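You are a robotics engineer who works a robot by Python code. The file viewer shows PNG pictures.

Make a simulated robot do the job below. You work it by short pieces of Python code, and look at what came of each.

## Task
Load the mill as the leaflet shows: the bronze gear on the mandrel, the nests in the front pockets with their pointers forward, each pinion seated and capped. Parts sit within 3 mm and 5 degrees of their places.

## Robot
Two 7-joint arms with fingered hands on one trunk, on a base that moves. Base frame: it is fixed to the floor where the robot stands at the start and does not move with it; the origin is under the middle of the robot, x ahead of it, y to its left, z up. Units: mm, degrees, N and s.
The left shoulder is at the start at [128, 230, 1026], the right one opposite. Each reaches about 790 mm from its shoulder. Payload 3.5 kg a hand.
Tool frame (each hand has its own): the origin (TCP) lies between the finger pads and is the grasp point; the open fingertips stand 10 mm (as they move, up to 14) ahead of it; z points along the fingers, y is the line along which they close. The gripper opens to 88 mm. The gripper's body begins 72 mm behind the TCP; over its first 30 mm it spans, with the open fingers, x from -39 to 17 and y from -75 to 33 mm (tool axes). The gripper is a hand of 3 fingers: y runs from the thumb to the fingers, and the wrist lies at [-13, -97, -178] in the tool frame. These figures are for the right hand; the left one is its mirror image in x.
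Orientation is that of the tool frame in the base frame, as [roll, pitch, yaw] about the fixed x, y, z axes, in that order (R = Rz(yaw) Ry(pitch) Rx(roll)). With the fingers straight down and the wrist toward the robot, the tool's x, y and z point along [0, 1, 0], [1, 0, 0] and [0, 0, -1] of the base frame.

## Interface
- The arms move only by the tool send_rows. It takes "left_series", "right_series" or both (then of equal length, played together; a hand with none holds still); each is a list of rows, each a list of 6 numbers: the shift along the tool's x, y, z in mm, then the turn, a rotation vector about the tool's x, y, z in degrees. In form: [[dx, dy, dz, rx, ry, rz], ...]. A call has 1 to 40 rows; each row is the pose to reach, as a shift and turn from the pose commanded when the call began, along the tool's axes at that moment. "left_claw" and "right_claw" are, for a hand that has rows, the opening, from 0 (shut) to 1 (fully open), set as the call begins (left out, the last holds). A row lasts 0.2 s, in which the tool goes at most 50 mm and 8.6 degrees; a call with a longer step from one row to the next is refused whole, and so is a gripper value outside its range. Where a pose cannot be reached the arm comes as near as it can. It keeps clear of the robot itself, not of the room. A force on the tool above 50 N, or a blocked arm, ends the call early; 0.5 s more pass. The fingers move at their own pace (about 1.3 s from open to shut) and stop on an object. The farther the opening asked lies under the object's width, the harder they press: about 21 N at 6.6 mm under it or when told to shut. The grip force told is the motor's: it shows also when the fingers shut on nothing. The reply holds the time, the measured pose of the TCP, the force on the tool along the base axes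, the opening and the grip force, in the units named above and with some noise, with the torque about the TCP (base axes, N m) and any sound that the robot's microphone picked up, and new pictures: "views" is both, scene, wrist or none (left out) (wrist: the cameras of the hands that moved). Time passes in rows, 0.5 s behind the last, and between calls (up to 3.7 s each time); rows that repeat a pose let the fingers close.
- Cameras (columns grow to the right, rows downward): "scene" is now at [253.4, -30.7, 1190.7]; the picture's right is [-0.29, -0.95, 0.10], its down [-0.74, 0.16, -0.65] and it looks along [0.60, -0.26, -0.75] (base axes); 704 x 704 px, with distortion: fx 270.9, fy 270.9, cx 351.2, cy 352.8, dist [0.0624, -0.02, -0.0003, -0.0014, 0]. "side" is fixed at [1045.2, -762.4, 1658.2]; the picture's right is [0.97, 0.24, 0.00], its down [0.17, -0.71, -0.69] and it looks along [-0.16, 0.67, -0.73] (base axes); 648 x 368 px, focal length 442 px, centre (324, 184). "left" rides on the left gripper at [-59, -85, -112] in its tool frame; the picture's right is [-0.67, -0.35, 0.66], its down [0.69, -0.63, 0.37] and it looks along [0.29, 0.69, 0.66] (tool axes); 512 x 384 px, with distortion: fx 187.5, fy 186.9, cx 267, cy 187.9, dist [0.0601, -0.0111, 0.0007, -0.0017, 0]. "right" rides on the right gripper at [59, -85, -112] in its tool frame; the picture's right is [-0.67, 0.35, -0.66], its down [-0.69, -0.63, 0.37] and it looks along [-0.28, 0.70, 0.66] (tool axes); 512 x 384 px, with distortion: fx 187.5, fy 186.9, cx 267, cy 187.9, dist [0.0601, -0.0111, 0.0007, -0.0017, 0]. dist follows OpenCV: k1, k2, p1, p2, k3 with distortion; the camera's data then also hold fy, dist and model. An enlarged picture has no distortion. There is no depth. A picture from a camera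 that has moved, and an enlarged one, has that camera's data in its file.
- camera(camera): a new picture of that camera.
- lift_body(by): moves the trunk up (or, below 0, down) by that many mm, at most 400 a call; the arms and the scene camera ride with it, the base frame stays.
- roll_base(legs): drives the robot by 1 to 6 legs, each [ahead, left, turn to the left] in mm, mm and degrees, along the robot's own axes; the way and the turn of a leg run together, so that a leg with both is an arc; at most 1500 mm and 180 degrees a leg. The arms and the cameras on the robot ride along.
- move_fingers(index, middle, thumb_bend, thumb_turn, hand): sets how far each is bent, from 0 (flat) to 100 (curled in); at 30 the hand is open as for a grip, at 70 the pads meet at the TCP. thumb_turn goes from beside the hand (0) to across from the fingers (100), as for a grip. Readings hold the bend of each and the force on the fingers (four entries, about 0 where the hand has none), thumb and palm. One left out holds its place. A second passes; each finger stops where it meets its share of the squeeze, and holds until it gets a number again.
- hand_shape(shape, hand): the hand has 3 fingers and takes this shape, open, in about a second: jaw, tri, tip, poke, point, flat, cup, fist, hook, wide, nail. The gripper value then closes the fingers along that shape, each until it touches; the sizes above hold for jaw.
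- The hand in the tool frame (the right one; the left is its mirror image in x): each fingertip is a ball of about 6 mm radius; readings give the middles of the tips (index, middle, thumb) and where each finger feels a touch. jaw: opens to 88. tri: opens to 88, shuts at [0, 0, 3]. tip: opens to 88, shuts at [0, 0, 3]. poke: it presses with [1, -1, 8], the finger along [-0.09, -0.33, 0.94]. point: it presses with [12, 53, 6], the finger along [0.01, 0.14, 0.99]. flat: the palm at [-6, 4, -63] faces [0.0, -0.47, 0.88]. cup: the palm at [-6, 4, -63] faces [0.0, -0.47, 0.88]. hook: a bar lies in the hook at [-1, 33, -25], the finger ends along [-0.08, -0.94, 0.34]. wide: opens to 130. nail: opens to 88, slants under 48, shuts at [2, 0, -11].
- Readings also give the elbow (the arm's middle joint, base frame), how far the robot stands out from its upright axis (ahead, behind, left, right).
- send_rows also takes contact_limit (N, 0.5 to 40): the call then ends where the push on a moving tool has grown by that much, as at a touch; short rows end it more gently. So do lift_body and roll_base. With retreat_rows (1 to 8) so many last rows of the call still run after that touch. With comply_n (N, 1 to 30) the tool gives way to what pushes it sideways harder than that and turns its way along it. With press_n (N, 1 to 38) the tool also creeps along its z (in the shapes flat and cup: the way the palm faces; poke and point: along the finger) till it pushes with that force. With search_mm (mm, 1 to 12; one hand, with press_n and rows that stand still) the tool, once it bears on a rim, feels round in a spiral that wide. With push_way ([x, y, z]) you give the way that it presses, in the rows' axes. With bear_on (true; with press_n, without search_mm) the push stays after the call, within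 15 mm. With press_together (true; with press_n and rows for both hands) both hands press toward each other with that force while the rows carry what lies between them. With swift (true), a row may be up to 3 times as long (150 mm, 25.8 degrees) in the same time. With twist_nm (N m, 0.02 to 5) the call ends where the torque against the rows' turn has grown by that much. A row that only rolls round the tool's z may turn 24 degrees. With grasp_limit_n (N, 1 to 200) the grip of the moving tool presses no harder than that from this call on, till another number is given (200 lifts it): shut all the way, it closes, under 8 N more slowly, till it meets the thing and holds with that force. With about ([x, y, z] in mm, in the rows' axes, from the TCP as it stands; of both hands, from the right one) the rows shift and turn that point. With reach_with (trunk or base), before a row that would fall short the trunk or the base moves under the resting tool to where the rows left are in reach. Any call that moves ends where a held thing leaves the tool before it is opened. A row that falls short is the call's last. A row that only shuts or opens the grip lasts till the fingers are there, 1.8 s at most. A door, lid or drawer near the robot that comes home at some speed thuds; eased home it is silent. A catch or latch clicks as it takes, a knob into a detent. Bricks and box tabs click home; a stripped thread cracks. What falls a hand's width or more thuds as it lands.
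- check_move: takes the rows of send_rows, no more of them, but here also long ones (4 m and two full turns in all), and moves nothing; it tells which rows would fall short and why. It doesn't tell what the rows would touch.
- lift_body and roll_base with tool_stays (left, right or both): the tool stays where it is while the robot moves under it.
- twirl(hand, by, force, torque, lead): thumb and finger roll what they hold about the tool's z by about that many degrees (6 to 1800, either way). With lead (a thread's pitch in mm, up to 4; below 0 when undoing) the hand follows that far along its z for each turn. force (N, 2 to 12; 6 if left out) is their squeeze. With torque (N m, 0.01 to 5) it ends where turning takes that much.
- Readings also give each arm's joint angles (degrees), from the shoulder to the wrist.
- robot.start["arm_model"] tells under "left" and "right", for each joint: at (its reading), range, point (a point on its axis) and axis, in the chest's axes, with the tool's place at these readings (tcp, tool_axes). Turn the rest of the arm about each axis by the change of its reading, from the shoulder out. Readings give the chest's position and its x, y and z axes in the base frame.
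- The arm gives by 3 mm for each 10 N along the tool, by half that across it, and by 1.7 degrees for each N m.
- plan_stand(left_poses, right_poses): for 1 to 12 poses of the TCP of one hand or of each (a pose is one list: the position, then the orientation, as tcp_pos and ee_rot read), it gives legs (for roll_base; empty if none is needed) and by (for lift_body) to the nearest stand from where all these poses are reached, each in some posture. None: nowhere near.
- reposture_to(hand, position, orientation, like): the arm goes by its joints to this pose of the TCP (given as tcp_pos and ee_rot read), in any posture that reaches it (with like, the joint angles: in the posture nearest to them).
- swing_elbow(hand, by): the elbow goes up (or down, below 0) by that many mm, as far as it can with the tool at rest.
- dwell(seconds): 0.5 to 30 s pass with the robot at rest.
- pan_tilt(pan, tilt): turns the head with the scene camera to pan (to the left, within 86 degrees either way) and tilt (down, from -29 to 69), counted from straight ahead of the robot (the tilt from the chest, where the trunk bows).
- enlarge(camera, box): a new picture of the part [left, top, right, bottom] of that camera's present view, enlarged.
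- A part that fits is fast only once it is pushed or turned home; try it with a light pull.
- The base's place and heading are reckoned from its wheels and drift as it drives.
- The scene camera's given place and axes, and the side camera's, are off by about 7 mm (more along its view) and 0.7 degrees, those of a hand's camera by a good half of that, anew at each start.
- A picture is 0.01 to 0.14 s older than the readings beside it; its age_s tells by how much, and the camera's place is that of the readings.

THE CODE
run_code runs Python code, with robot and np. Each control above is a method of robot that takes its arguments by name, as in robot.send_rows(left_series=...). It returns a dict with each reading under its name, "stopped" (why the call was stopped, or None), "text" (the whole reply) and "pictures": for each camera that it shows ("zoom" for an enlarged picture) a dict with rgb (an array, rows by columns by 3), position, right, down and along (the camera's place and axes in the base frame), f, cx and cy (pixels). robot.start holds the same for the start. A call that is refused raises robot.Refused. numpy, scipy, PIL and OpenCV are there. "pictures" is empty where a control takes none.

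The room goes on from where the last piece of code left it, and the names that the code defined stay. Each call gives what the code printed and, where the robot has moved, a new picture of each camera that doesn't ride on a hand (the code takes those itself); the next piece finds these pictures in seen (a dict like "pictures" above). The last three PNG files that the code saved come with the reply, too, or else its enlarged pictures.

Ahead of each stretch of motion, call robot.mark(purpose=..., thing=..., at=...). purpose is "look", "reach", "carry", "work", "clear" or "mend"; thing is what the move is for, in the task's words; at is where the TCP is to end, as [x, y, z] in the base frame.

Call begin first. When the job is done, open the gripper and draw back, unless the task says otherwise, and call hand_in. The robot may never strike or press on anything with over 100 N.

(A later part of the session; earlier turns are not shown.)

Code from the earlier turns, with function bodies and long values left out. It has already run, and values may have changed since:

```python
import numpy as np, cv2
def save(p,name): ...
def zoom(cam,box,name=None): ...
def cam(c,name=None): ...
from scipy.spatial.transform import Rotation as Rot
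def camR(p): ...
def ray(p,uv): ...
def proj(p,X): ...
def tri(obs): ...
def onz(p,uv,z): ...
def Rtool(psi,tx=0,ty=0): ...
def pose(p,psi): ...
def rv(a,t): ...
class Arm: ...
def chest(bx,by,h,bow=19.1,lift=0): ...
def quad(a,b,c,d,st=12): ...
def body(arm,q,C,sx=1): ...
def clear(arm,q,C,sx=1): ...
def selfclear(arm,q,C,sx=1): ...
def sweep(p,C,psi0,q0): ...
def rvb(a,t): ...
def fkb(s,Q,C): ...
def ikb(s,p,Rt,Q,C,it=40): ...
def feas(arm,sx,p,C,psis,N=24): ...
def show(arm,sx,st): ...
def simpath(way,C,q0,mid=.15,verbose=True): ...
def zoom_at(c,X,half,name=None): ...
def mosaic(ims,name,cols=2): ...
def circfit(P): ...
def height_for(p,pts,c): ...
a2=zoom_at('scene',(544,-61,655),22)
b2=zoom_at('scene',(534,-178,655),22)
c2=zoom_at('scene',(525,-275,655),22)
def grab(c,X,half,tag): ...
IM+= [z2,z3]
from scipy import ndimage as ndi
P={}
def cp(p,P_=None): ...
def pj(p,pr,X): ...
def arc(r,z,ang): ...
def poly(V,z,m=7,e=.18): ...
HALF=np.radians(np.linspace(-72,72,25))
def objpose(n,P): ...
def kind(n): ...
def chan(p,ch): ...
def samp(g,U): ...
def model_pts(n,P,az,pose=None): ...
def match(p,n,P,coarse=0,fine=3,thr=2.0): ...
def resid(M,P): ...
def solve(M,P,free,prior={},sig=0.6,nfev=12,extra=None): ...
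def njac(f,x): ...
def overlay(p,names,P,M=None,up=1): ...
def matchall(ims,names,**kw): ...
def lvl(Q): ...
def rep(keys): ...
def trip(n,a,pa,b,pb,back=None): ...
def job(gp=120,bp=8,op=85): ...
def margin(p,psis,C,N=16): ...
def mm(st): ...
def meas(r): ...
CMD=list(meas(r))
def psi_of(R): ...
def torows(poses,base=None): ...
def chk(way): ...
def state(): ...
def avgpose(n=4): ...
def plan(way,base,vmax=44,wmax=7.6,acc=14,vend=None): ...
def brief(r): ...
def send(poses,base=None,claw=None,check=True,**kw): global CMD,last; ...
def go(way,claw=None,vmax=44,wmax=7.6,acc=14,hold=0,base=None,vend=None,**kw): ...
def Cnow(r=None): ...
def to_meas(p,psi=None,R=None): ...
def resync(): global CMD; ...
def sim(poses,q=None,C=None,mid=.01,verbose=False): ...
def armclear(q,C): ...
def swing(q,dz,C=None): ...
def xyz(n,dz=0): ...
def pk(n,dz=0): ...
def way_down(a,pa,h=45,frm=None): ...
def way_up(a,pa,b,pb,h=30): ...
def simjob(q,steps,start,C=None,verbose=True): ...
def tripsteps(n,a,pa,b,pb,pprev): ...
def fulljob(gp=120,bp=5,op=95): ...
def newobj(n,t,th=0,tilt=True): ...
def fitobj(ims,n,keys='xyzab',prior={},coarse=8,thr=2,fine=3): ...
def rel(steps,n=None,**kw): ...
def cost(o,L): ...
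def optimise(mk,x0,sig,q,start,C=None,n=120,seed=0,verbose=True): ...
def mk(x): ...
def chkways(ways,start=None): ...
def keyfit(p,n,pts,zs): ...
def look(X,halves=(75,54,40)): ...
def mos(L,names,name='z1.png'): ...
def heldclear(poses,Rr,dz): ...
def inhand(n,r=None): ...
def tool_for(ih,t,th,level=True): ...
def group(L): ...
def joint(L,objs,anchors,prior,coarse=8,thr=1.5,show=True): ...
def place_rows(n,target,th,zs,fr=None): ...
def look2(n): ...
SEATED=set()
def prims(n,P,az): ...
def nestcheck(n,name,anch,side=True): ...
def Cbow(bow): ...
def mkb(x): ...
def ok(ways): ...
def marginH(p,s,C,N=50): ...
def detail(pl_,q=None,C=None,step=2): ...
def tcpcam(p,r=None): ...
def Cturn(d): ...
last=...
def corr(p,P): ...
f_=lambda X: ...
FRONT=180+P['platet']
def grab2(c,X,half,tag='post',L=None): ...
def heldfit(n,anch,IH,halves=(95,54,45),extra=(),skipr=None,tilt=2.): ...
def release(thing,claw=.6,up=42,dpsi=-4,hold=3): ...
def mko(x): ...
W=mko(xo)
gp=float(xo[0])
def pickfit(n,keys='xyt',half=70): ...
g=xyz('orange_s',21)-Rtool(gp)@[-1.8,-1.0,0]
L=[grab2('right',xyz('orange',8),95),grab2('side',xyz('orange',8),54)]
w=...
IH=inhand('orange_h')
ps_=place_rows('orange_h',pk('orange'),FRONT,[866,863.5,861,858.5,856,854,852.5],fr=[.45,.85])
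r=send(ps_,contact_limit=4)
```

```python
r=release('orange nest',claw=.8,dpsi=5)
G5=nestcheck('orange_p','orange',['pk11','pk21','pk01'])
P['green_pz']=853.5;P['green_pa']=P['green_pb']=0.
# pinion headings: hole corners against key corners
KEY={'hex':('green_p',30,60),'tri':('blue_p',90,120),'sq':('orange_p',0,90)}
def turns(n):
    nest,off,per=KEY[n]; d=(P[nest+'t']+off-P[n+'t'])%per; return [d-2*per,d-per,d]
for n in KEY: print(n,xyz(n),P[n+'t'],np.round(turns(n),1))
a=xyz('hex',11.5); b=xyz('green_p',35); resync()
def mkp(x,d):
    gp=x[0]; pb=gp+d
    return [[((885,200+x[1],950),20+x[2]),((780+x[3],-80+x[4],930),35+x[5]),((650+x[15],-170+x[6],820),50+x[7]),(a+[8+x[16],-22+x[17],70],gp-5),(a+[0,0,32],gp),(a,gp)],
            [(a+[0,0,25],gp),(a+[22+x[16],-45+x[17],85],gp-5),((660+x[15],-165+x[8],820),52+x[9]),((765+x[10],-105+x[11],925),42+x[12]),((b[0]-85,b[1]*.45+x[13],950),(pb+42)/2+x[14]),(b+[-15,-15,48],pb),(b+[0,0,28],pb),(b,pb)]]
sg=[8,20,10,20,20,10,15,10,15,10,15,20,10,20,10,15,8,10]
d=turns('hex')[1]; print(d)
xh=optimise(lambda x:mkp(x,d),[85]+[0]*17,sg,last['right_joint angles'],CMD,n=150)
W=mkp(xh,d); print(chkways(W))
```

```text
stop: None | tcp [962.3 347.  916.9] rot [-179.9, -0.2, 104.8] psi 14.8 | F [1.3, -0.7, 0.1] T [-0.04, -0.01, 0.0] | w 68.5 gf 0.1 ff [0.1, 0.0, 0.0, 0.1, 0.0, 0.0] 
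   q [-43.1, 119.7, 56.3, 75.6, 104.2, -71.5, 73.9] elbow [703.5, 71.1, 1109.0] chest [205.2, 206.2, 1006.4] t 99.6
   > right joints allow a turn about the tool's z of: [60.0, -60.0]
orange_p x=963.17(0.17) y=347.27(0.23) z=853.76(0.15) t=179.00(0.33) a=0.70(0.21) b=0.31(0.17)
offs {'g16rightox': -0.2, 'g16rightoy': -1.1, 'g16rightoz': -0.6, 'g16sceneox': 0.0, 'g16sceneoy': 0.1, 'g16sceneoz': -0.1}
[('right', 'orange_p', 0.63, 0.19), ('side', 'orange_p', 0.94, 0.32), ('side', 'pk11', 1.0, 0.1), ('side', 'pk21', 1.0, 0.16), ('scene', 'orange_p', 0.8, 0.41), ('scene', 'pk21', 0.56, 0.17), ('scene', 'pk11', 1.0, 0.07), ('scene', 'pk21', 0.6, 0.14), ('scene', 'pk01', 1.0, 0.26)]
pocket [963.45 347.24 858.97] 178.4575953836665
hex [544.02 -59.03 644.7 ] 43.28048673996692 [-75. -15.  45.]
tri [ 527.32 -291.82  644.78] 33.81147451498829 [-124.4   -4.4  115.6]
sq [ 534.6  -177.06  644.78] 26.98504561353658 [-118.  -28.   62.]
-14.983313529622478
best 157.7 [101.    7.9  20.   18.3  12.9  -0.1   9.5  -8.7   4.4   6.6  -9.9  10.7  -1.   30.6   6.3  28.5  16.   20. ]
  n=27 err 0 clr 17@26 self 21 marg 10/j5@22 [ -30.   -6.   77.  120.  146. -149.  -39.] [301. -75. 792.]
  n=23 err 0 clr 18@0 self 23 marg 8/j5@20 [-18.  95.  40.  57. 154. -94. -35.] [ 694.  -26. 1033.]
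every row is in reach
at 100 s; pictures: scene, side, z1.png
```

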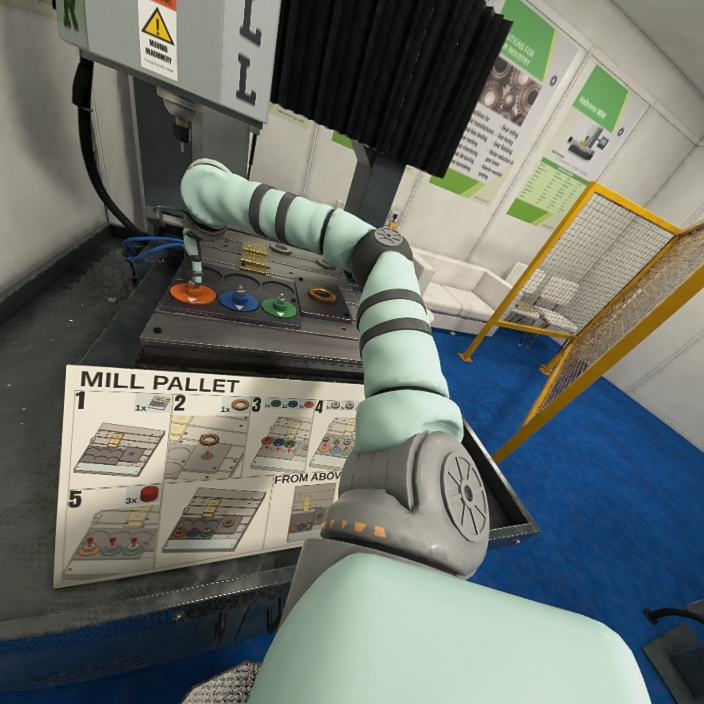

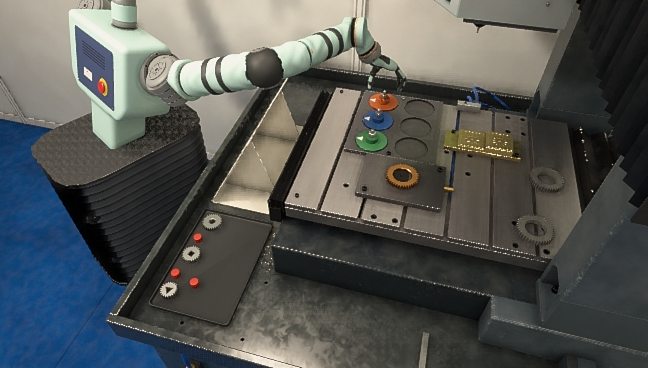

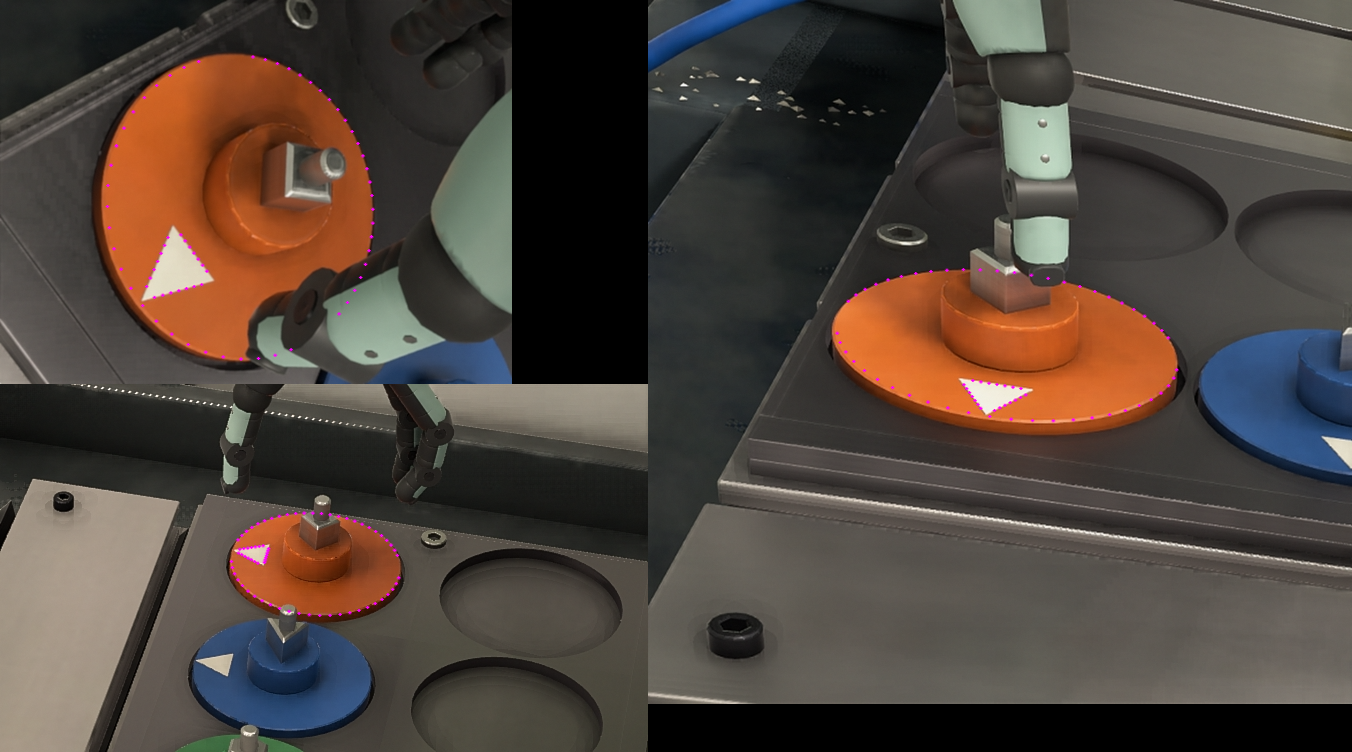

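```python
T1=grab2('side',(540,-90,650),40); T2=grab2('side',(525,-260,650),40)
mosaic([cv2.resize(T1['rgb'],None,fx=1.5,fy=1.5),cv2.resize(T2['rgb'],None,fx=1.5,fy=1.5)],'z1.png',1)
def ortho(p,c,z,half=70,s=5):
    g=np.arange(-half*s,half*s)/s; X,Y=np.meshgrid(g,g)
    Pts=np.c_[c[0]-Y.ravel(),c[1]-X.ravel(),np.full(X.size,z)]
    U=proj(p,Pts).reshape(*X.shape,2).astype(np.float32)
    im=cv2.remap(p['rgb'],U[...,0],U[...,1],cv2.INTER_LINEAR)
    for k in range(-half,half+1,10):
        v=int((k+half)*s); cv2.line(im,(v,0),(v,8 if k else 20),(0,255,255),1); cv2.line(im,(0,v),(8 if k else 20,v),(0,255,255),1)
    return im
def old(p):
    q=dict(p); q.pop('R0',None); q.update(cam='scene',tag='pre'); return cp(q)
ims=[ortho(old(IM[0]),xyz('hex'),z,60) for z in (645,650)]+[ortho(cp(T1),xyz('hex'),z,60) for z in (645,650)]
mosaic([cv2.convertScaleAbs(i,alpha=1.8) for i in ims],'z2.png',2)
```

```text
at 100 s; pictures: z1.png, z2.png
```

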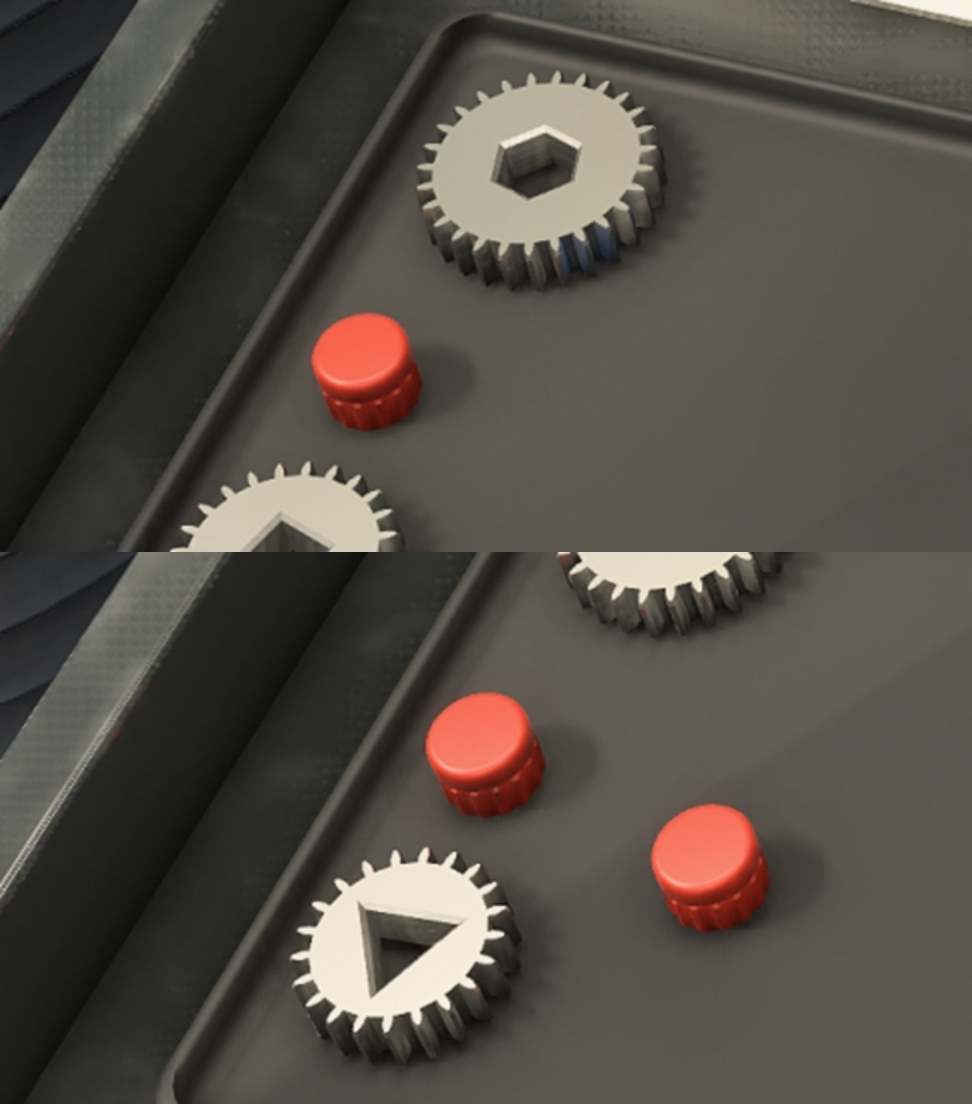

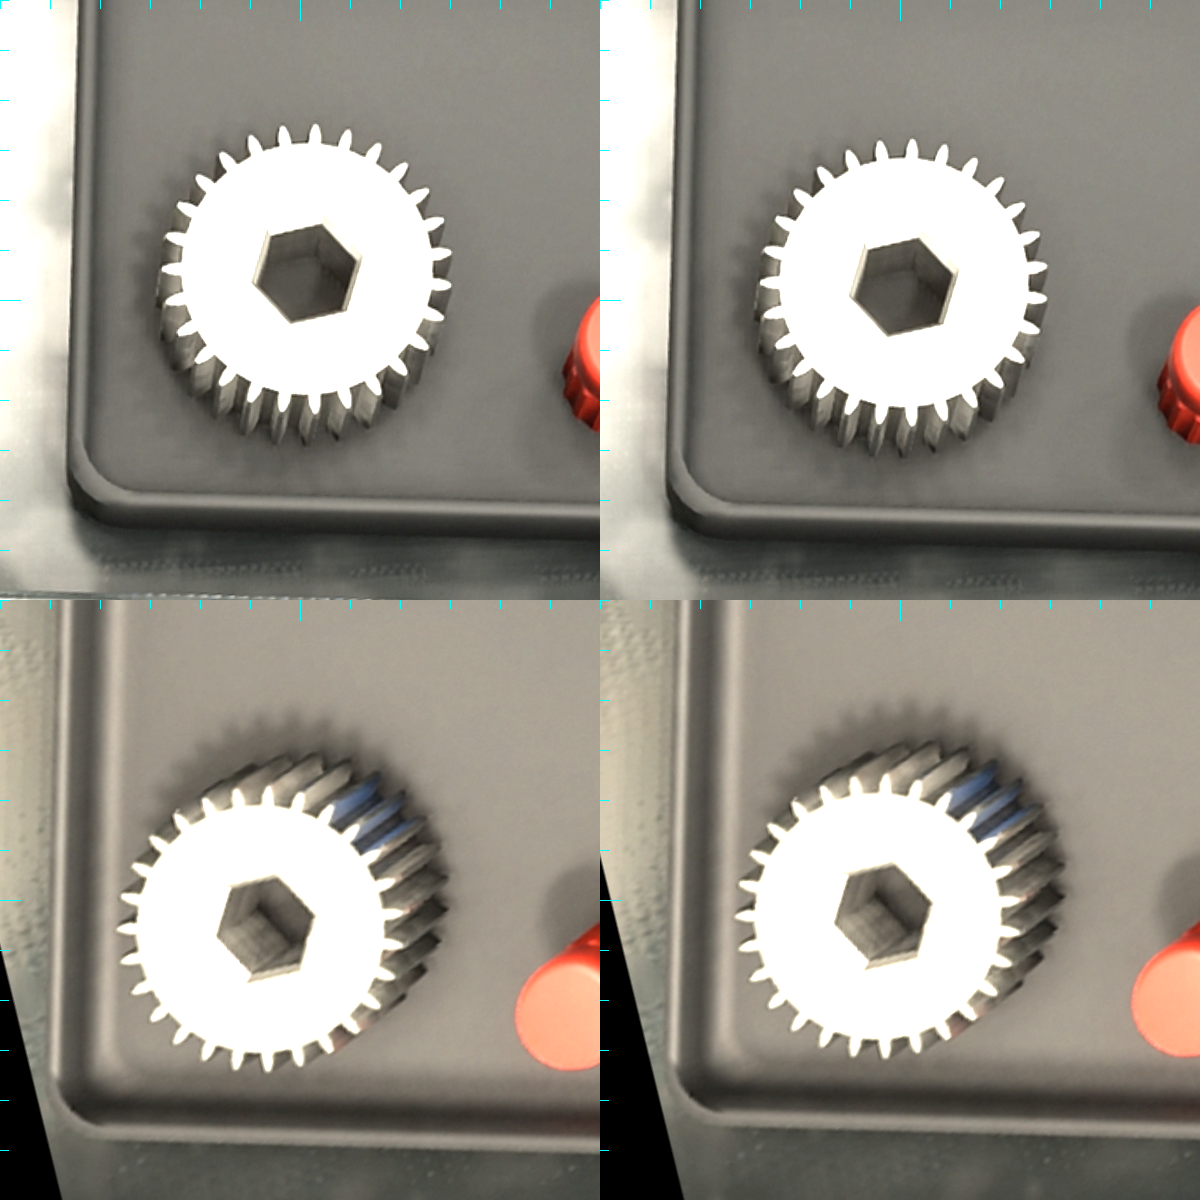

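```python
def mkp2(x,d):
    gp=x[0]; pb=gp+d
    return [[((885,200+x[1],950),20+x[2]),((780+x[3],-80+x[4],930),38+x[5]),((660+x[15],-175+x[6],815),60+x[7]),(a+[25+x[16],-40+x[17],75],gp-30+x[18]),(a+[0,0,30],gp),(a,gp)],
            [(a+[0,0,25],gp),(a+[25+x[16],-45+x[17],75],gp-30+x[18]),((660+x[15],-175+x[8],815),60+x[9]),((765+x[10],-105+x[11],925),42+x[12]),((b[0]-85,b[1]*.45+x[13],950),(pb+42)/2+x[14]),(b+[-15,-15,48],pb),(b+[0,0,28],pb),(b,pb)]]
sg2=[3]+sg[1:]+[8]
d=turns('hex')[0]; print(d)
xh=optimise(lambda x:mkp2(x,d),[133]+[0]*18,sg2,last['right_joint angles'],CMD,n=200)
W=mkp2(xh,d); print(chkways(W)); q=detail(plan(W[0],CMD),step=3)
```

```text
-74.98331352962248
best 81.4 [133.    8.9   2.5   7.6   3.7   0.    9.6   0.   -7.4   3.3  -2.3   0.    5.1 -23.7   0.   19.4  -3.    3.7  -3.8]
  n=28 err 0 clr 30@27 self 66 marg 3/j5@21 [ -38.    6.   63.  120.  152. -156.  -52.] [ 332. -124.  827.]
  n=25 err 0 clr 31@0 self 72 marg 8/j5@2 [-36.  88.  59.  75. 129. -74.  -5.] [ 670.  -66. 1031.]
every row is in reach
0 [957. 338. 920.] 15 e0 [-42. 118.  56.  77. 104. -72.  74.] [ 703.   64. 1108.] clr 79 pt23 [1000.  345.  860.]
3 [904. 248. 947.] 20 e0 [-32.  94.  66.  99. 102. -93.  74.] [ 683.  -41. 1051.] clr 75 pt3 [642.  14. 912.]
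6 [856. 125. 948.] 26 e0 [ -33.   70.   81.  112.  111. -107.   61.] [ 621. -121.  977.] clr 73 pt3 [642.  14. 912.]
9 [821.  -2. 940.] 32 e0 [ -35.   52.   94.  110.  123. -116.   40.] [ 550. -159.  930.] clr 107 pt23 [856.  20. 852.]
12 [ 760. -111.  909.] 43 e0 [ -36.   38.  102.  103.  138. -127.   17.] [ 480. -173.  900.] clr 76 pt23 [794. -84. 852.]
15 [ 683. -165.  819.] 59 e0 [ -34.   23.  100.  100.  149. -139.   -6.] [ 414. -158.  854.] clr 30 pt23 [730. -95. 830.]
18 [ 603. -130.  762.] 82 e0 [ -36.    9.   91.  110.  160. -147.  -21.] [ 348. -137.  838.] clr 88 pt23 [605.  18. 794.]
21 [561. -89. 724.] 105 e0 [ -40.    5.   79.  119.  161. -149.  -35.] [ 321. -131.  844.] clr 48 pt23 [563.  17. 757.]
24 [547. -65. 706.] 127 e0 [ -43.    8.   67.  123.  160. -153.  -46.] [ 330. -142.  856.] clr 40 pt23 [547.  18. 726.]
27 [544. -59. 656.] 133 e0 [ -38.    6.   63.  120.  152. -156.  -52.] [ 332. -124.  827.] clr 30 pt23 [468. -21. 692.]
at 100 s; pictures: scene, side
```

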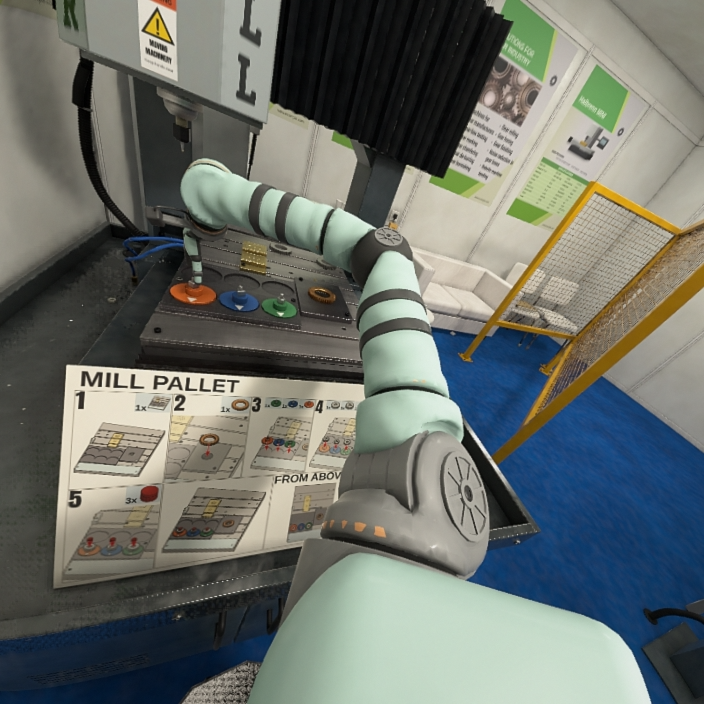

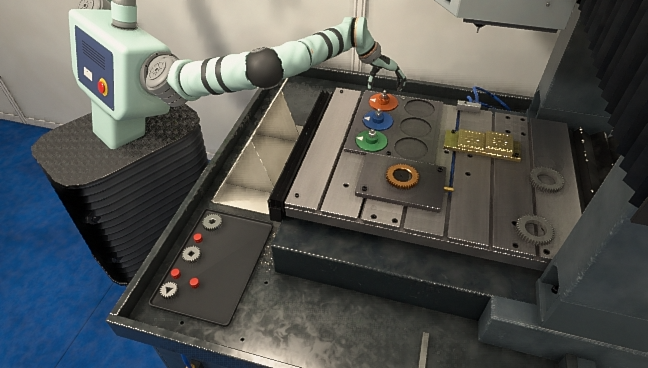

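```python
OUT={}
for n,p in (('hex',a2),('sq',b2),('tri',c2)):
    s=10; im=ortho(old(p),xyz(n),P[n+'z']+P['hp'],32,s); g=im.min(2).astype(np.float32); g[:22]=0; g[:,:22]=0
    th=(np.percentile(g[g>150],50)+60)/2; mk_=(ndi.gaussian_filter(g,1)>th).astype(np.uint8)
    cs,_=cv2.findContours(mk_,cv2.RETR_EXTERNAL,cv2.CHAIN_APPROX_NONE); c=max(cs,key=len)[:,0].astype(float)
    Q=np.c_[-(c[:,1]-32*s)/s,-(c[:,0]-32*s)/s]; Q=ndi.gaussian_filter1d(Q,2,axis=0,mode='wrap')
    rr=np.linalg.norm(Q,axis=1); c0,rroot,_=circfit(Q[rr<np.percentile(rr,25)]); 
    for _ in range(3):
        rr=np.linalg.norm(Q-c0,axis=1); c0,rroot,_=circfit(Q[np.abs(rr-rroot)<.35])
    Q-=c0; rr=np.linalg.norm(Q,axis=1); an=np.arctan2(Q[:,1],Q[:,0]); m=rr>rroot+2
    sc=[abs(np.exp(1j*k*an[m]).mean()) for k in range(15,35)]; N=15+int(np.argmax(sc)); ph=np.angle(np.exp(1j*N*an[m]).mean())/N
    da=(an-ph+np.pi/N)%(2*np.pi/N)-np.pi/N
    hw=[np.abs(da*rr)[np.abs(rr-(rroot+h))<.25].mean() for h in (1.2,2.4)]
    OUT[n]=dict(N=N,ph=((np.degrees(ph)-P[n+'t']+180/N)%(360/N))-180/N,root=rroot,tip=rr.max(),hw=hw); print(n,c0,OUT[n])
_prims2=prims
def prims(n,P,az):
    k=kind(n)
    if k in OUT and '_' in n:
        o=OUT[k]; N=o['N']; A=np.radians(o['ph'])+np.arange(N)*2*np.pi/N; er=np.c_[np.cos(A),np.sin(A),0*A]; et=np.c_[-np.sin(A),np.cos(A),0*A]; z=np.array([0,0,P['hp']])
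        L=[(*arc(o['root'],P['hp'],A+np.pi/N),'min',1)]
        for sg_ in (1,-1):
            h=(o['hw'][0]+o['hw'][1])/2; T_=er*1.2+sg_*et*(o['hw'][1]-o['hw'][0]); T_=-sg_*T_/np.linalg.norm(T_,axis=1)[:,None]
            L.append((er*(o['root']+1.8)+sg_*et*h+z,T_,'min',1))
        return L+_prims2(n,P,az)
    return _prims2(n,P,az)
robot.mark(purpose="reach", thing="hex pinion", at=list(map(float,a)))
gp=float(xh[0]); r=go(W[0][:-1])
G5=pickfit('hex',half=55)
```

```text
hex [-0.04  0.07] {'N': 27, 'ph': np.float64(-6.656733122811638), 'root': np.float64(24.427170558950074), 'tip': np.float64(28.172042111105533), 'hw': [np.float64(0.9590876149327365), np.float64(0.7686873067340557)]}
sq [-0.08  0.03] {'N': 24, 'ph': np.float64(-0.0652264200893633), 'root': np.float64(21.424005150933112), 'tip': np.float64(25.16112292204965), 'hw': [np.float64(0.9258172325437215), np.float64(0.7606835728169843)]}
tri [-0.    0.04] {'N': 21, 'ph': np.float64(-0.0129329504679081), 'root': np.float64(18.412473631104845), 'tip': np.float64(22.161341863305363), 'hw': [np.float64(0.885688521062872), np.float64(0.7524005112459204)]}
rows 28
stop: None | tcp [546.  -63.4 684.2] rot [-179.9, 0.1, -136.8] psi 133.2 | F [-0.1, 0.5, 0.7] T [-0.02, 0.0, 0.0] | w 68.5 gf 0.0 ff [0.0, 0.1, 0.0, 0.0, 0.1, 0.1] 
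   q [-49.9, 13.0, 57.0, 121.9, 145.1, -133.0, -68.2] elbow [339.6, -162.6, 891.7] chest [204.9, 205.7, 1005.0] t 106.2
   > right joints allow a turn about the tool's z of: [50.0, -100.0]
hex_s x=544.94(0.05) y=-60.39(0.07) t=43.51(0.17) [('right', np.float64(0.85), 0.35)]
shift [ 0.92 -1.36  0.  ]
at 106 s; pictures: scene, side, z1.png
```

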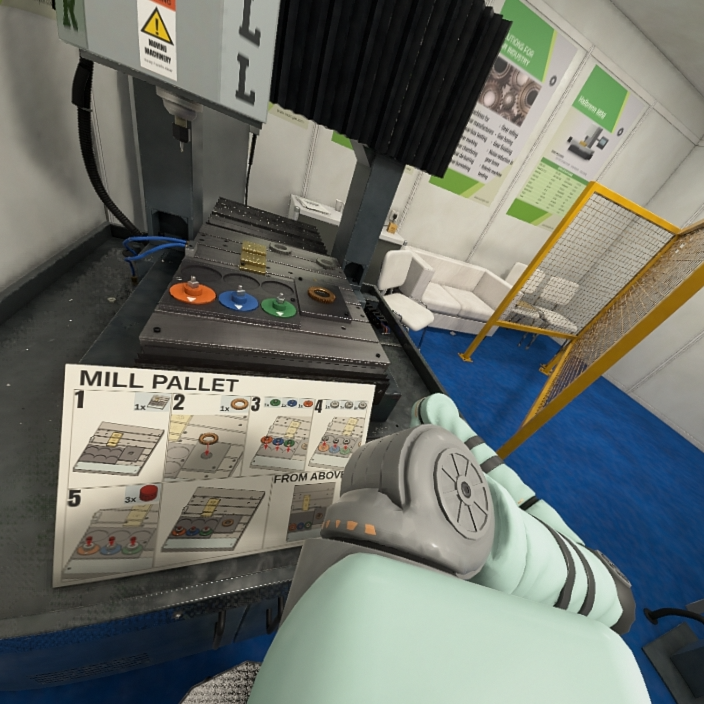

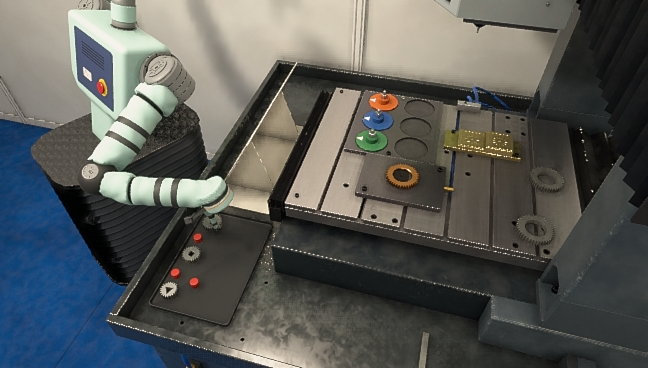

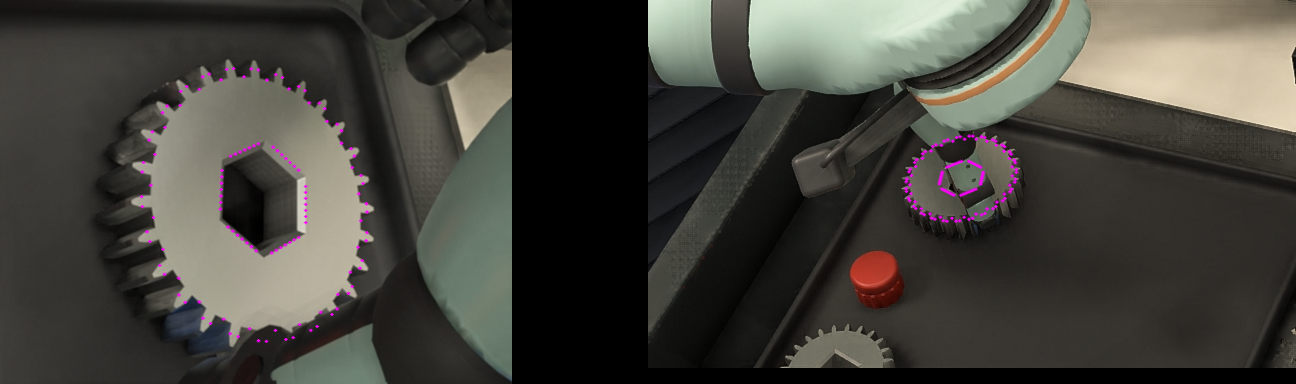

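```python
def pick_pinion(n,gp,lim=14,dz=11.3):
    global IH
    resync(); g=xyz(n+'_s',dz)-Rtool(gp)@[-1.8,-.8,0]
    r=go([(g+[0,0,16],gp),(g,gp)],vmax=5,acc=3,contact_limit=3)
    if r['stopped'] or max(r['right_finger forces'])>1.5: print('TOUCH'); return r
    r=rel([(0,0,0)],claw=0,grasp_limit_n=lim); print(r['right_fingertips'])
    L=[grab2('right',xyz(n,12),60)]; newobj(n+'_h',xyz(n+'_s'),P[n+'_st'])
    fitobj(L,n+'_h','xyztab',prior={n+'_ha':(0,1),n+'_hb':(0,1),n+'_hz':(P[n+'z'],1)},coarse=14)
    save(overlay(L[0],[n+'_h'],P,up=2),'z1.png'); IH=inhand(n+'_h'); print(IH[0]); return r
r=pick_pinion('hex',gp)
```

```text
rows 7
stop: None | tcp [544.2 -61.5 657.9] rot [-179.9, 0.1, -136.9] psi 133.1 | F [0.2, 0.0, 0.6] T [0.03, 0.0, 0.03] | w 68.5 gf 0.0 ff [0.0, 0.1, 0.0, 0.0, 0.0, 0.0] 
   q [-47.1, 11.2, 53.8, 119.5, 138.6, -131.2, -71.5] elbow [332.0, -157.1, 878.2] chest [204.0, 204.0, 1007.8] t 107.9
   > right joints allow a turn about the tool's z of: [50.0, -110.0]
stop: None | tcp [543.  -60.6 657.7] rot [-179.9, 0.1, -136.9] psi 133.1 | F [0.2, -1.1, 0.7] T [0.0, 0.02, -0.04] | w 50.7 gf 13.8 ff [8.4, 3.9, 0.1, 0.0, 12.7, 0.0] 
   q [-47.1, 11.2, 53.8, 119.6, 138.5, -131.2, -71.5] elbow [332.0, -157.1, 878.2] chest [204.1, 204.1, 1007.8] t 109.3
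   > right joints allow a turn about the tool's z of: [50.0, -110.0]
[[4.4, 31.4, 3.4], [-8.9, 31.2, 3.4], [0.2, -33.6, 2.6]]
hex_h x=544.79(0.13) y=-60.01(0.43) z=645.42(0.43) t=43.76(0.21) a=0.13(0.35) b=-0.23(0.42) [('right', np.float64(0.67), 0.31)]
[-1.69 -0.76 12.28]
at 109 s; pictures: scene, side, z1.png
```

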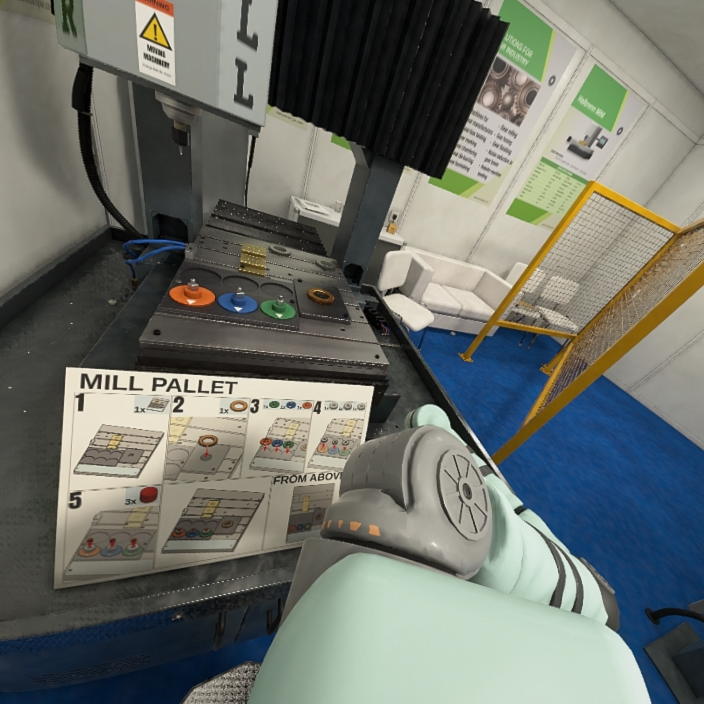

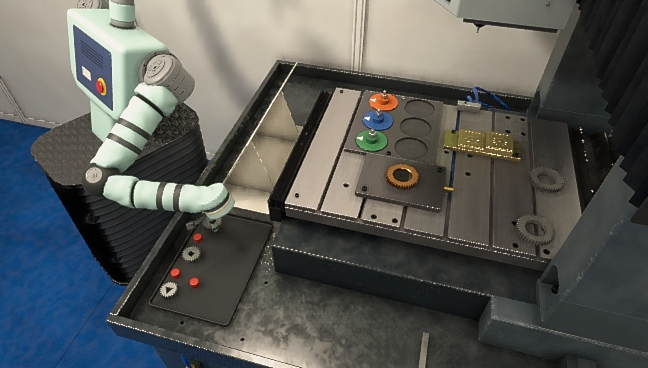

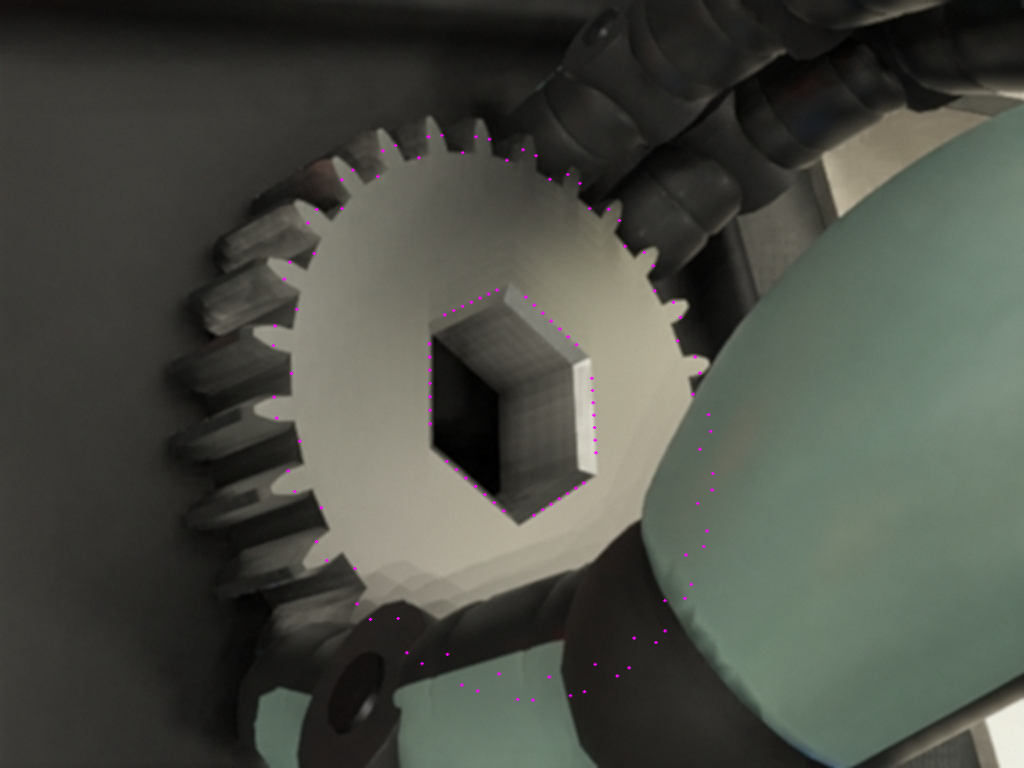

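```python
NESTS=['green_p','blue_p','orange_p']
P['hpt']=8.6; P['ht']=8.0
_prims3=prims
def prims(n,P,az):
    if n in SEATED:
        return [(*arc(P['Rd'],P['ht'],az+np.pi+HALF),'sat',1),(*arc(P['Rn'],P['hn'],az+HALF*1.15),'lum',1),(*poly([(P['ptip'],0),(P['pbase'],P['pw']),(P['pbase'],-P['pw'])],P['hpt']),'min',1)]
    return _prims3(n,P,az)
P['Rn']=42.15;P['hn']=8.1
LN=[grab2('scene',xyz('blue_p',5)+[0,-45,0],58),grab2('scene',xyz('blue_p',5)+[10,45,0],58),grab2('side',xyz('blue_p',5)+[30,-45,0],54),grab2('side',xyz('blue_p',5)+[30,45,0],54)]
for n in NESTS: P[n+'z']=853.6;P[n+'a']=P[n+'b']=0.
pri=group(LN); MM=matchall(LN,NESTS+['pk01','pk11','pk21'],coarse=6,thr=1.5)
free=list(pri)+[n+k for n in NESTS for k in 'xyt']+['hpt','ht','Rn','hn']
for it in range(3):
    sd=solve(MM,P,free,pri,sig=[1.5,.5,.5][it]); MM=matchall(LN,NESTS+['pk01','pk11','pk21'],thr=1.5)
rep(free); print([(m['p']['cam'],m['n'],round(float(np.median(np.abs(x))),2)) for m,x in zip(MM,resid(MM,P))])
def keyov(im,p,n,up):
    k={'green':(6,30,9.7),'blue':(3,90,11.),'orange':(4,0,9.8)}[kind(n)]; t,R=objpose(n,P); A=np.radians(k[1]+np.arange(k[0])*360/k[0]); q=cp(p)
    def dot(X,col):
        for u in np.atleast_2d(proj(q,X@R.T+t)): cv2.circle(im,tuple(int(round(((w+.5)*up-.5)*16)) for w in u),20,col,-1,cv2.LINE_AA,4)
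    for z in (23,34): dot(np.c_[k[2]*np.cos(A),k[2]*np.sin(A),z+0*A],(255,0,255))
    dot(np.array([[0,0,45.]]),(255,0,0)); return im
ims=[]
for n in NESTS:
    for p in (LN[0] if n=='green_p' else LN[1],LN[2] if n=='green_p' else LN[3]):
        im=keyov(cv2.resize(p['rgb'],None,fx=4,fy=4,interpolation=cv2.INTER_CUBIC),p,n,4); u=(proj(cp(p),xyz(n,30))*4).astype(int); ims.append(im[u[1]-200:u[1]+200,u[0]-200:u[0]+200])
mosaic(ims[0::2]+ims[1::2],'z1.png',3)
```

```text
g17sceneox=0.12(0.61) g17sceneoy=0.03(0.13) g17sceneoz=-0.14(0.30) green_px=957.85(0.10) green_py=163.95(0.15) green_pt=180.09(0.37) blue_px=960.72(0.10) blue_py=255.82(0.15) blue_pt=181.08(0.29) orange_px=963.04(0.13) orange_py=347.69(0.21) orange_pt=179.99(0.40) hpt=8.95(0.12) ht=8.40(0.10) Rn=42.71(0.13) hn=7.94(0.16)
[('scene', 'green_p', 0.15), ('scene', 'blue_p', 0.1), ('scene', 'pk01', 0.17), ('scene', 'pk11', 0.11), ('scene', 'pk21', 0.17), ('scene', 'blue_p', 0.08), ('scene', 'orange_p', 0.1), ('scene', 'pk11', 0.13), ('scene', 'pk21', 0.26), ('side', 'green_p', 0.11), ('side', 'blue_p', 0.27), ('side', 'pk01', 0.08), ('side', 'pk11', 0.1), ('side', 'green_p', 0.12), ('side', 'blue_p', 0.26), ('side', 'orange_p', 0.18), ('side', 'pk01', 0.09), ('side', 'pk11', 0.12), ('side', 'pk21', 0.15)]
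at 109 s; pictures: z1.png
```

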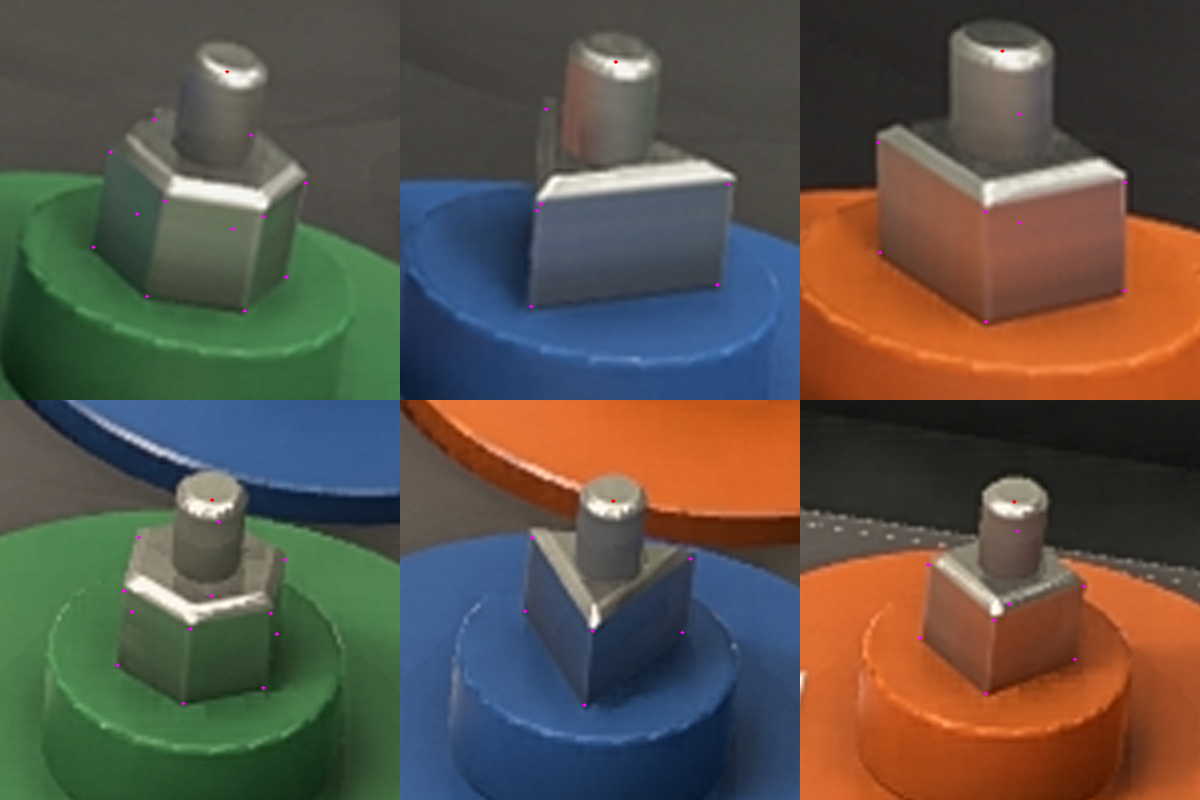

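```python
def aim(n,thcur):
    nest,off,per=KEY[n]; th=(P[nest+'t']+FRONT)/2+off
    return th+per*round((thcur-th)/per)
def carry_pinion(n,W,d,hover=52):
    global TH
    nest=KEY[n][0]; TH=aim(n,P[n+'_ht']+d); resync()
    bt,Rb=tool_for(IH,xyz(nest,hover),TH,False); pb=psi_of(Rb)
    w=list(W[1][:-3]); w[0]=(CMD[0]+[0,0,25],psi_of(CMD[1])); w+=[(bt+[-18,-15,20],pb),(bt,pb)]
    pl_=plan(w,CMD); o,q=sim(pl_); print(pb,o[:,0].max(),o[:,1].min(),o[:,3].min(),q.round(),heldclear(pl_,28,12).min())
    if o[:,1].min()<12: return None
    robot.mark(purpose="carry", thing={'hex':'hex pinion','tri':'triangle pinion','sq':'square pinion'}[n], at=list(map(float,bt-[0,0,hover-23])))
    return go(w)
def pinfit(n,halves=(70,40,36)):
    nest=KEY[n][0]; h=n+'_h'
    pm,Rm=meas(last); R=Rm@IH[1]; yaw=np.degrees(np.arctan2(R[1,0],R[0,0])); yaw+=360*round((TH-yaw)/360); newobj(h,pm+Rm@IH[0],yaw)
    tv=Rot.from_matrix(R@rv((0,0,1),-np.radians(yaw))).as_rotvec(degrees=True); P[h+'a'],P[h+'b']=float(tv[0]),float(tv[1])
    mid=(xyz(h,6)+xyz(nest,8))/2
    L=[grab2('right',xyz(h,12),60),grab2('side',mid,54),grab2('scene',mid,45),grab2('right',xyz(nest,8),95),grab2('scene',(1020,255,860),58)]
    L[0]['skip']=NESTS+['pk01','pk11','pk21']; L[3]['skip']=[h,'pk01','pk11','pk21']+[k for k in NESTS if k!=nest]; L[4]['skip']=[h]
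    MM=joint(L,{h:'xyztab'},NESTS+['pk01','pk11','pk21'],{h+'a':(tv[0],2),h+'b':(tv[1],2)},coarse=8,show=False)
    print([(m['p']['cam'],m['n'],round(float(m['frac']),2),round(float(np.median(np.abs(x))),2)) for m,x in zip(MM,resid(MM,P)) if m['n'] in (h,nest)])
    print('offset from key',xyz(h)-xyz(nest),'dth',P[h+'t']-TH,'inhand',inhand(h)[0])
    mos([L[3],L[1],L[2]],[h,nest]); return L
r=carry_pinion('hex',W,d)
G5=pinfit('hex')
```

```text
58.61639392514225 0.0027440066152574706 30.28978208185353 3.1873429431776614 [-47.  92.  67.  73. 135. -74.  -6.] 44.08767480861364
rows 25
stop: None | tcp [958.3 165.3 917.3] rot [-179.8, -0.2, 148.4] psi 58.4 | F [-0.6, -0.5, -3.2] T [0.02, 0.01, 0.01] | w 49.4 gf 14.4 ff [9.6, 4.5, 0.1, 0.0, 13.6, 0.0] 
   q [-32.4, 88.3, 62.7, 74.7, 128.7, -82.3, -0.1] elbow [671.1, -63.0, 1027.5] chest [205.8, 205.3, 1005.5] t 115.4
   > right joints allow a turn about the tool's z of: [130.0, -30.0]
hex_h x=958.01(0.12) y=164.59(0.10) z=902.56(0.09) t=-31.43(0.16) a=0.63(0.22) b=1.64(0.20)
offs {'g18rightox': -1.5, 'g18rightoy': 1.4, 'g18rightoz': -1.8, 'g18sceneox': -0.1, 'g18sceneoy': 0.0, 'g18sceneoz': -0.1}
[('right', 'hex_h', 0.47, 0.26), ('side', 'hex_h', 0.72, 0.27), ('side', 'green_p', 0.82, 0.12), ('scene', 'hex_h', 0.83, 0.12), ('scene', 'green_p', 0.93, 0.14), ('right', 'green_p', 0.72, 0.11), ('scene', 'green_p', 0.93, 0.3)]
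offset from key [ 0.16  0.63 48.96] dth -0.7043320064702456 inhand [-0.18 -0.71 14.74]
at 115 s; pictures: scene, side, z1.png
```

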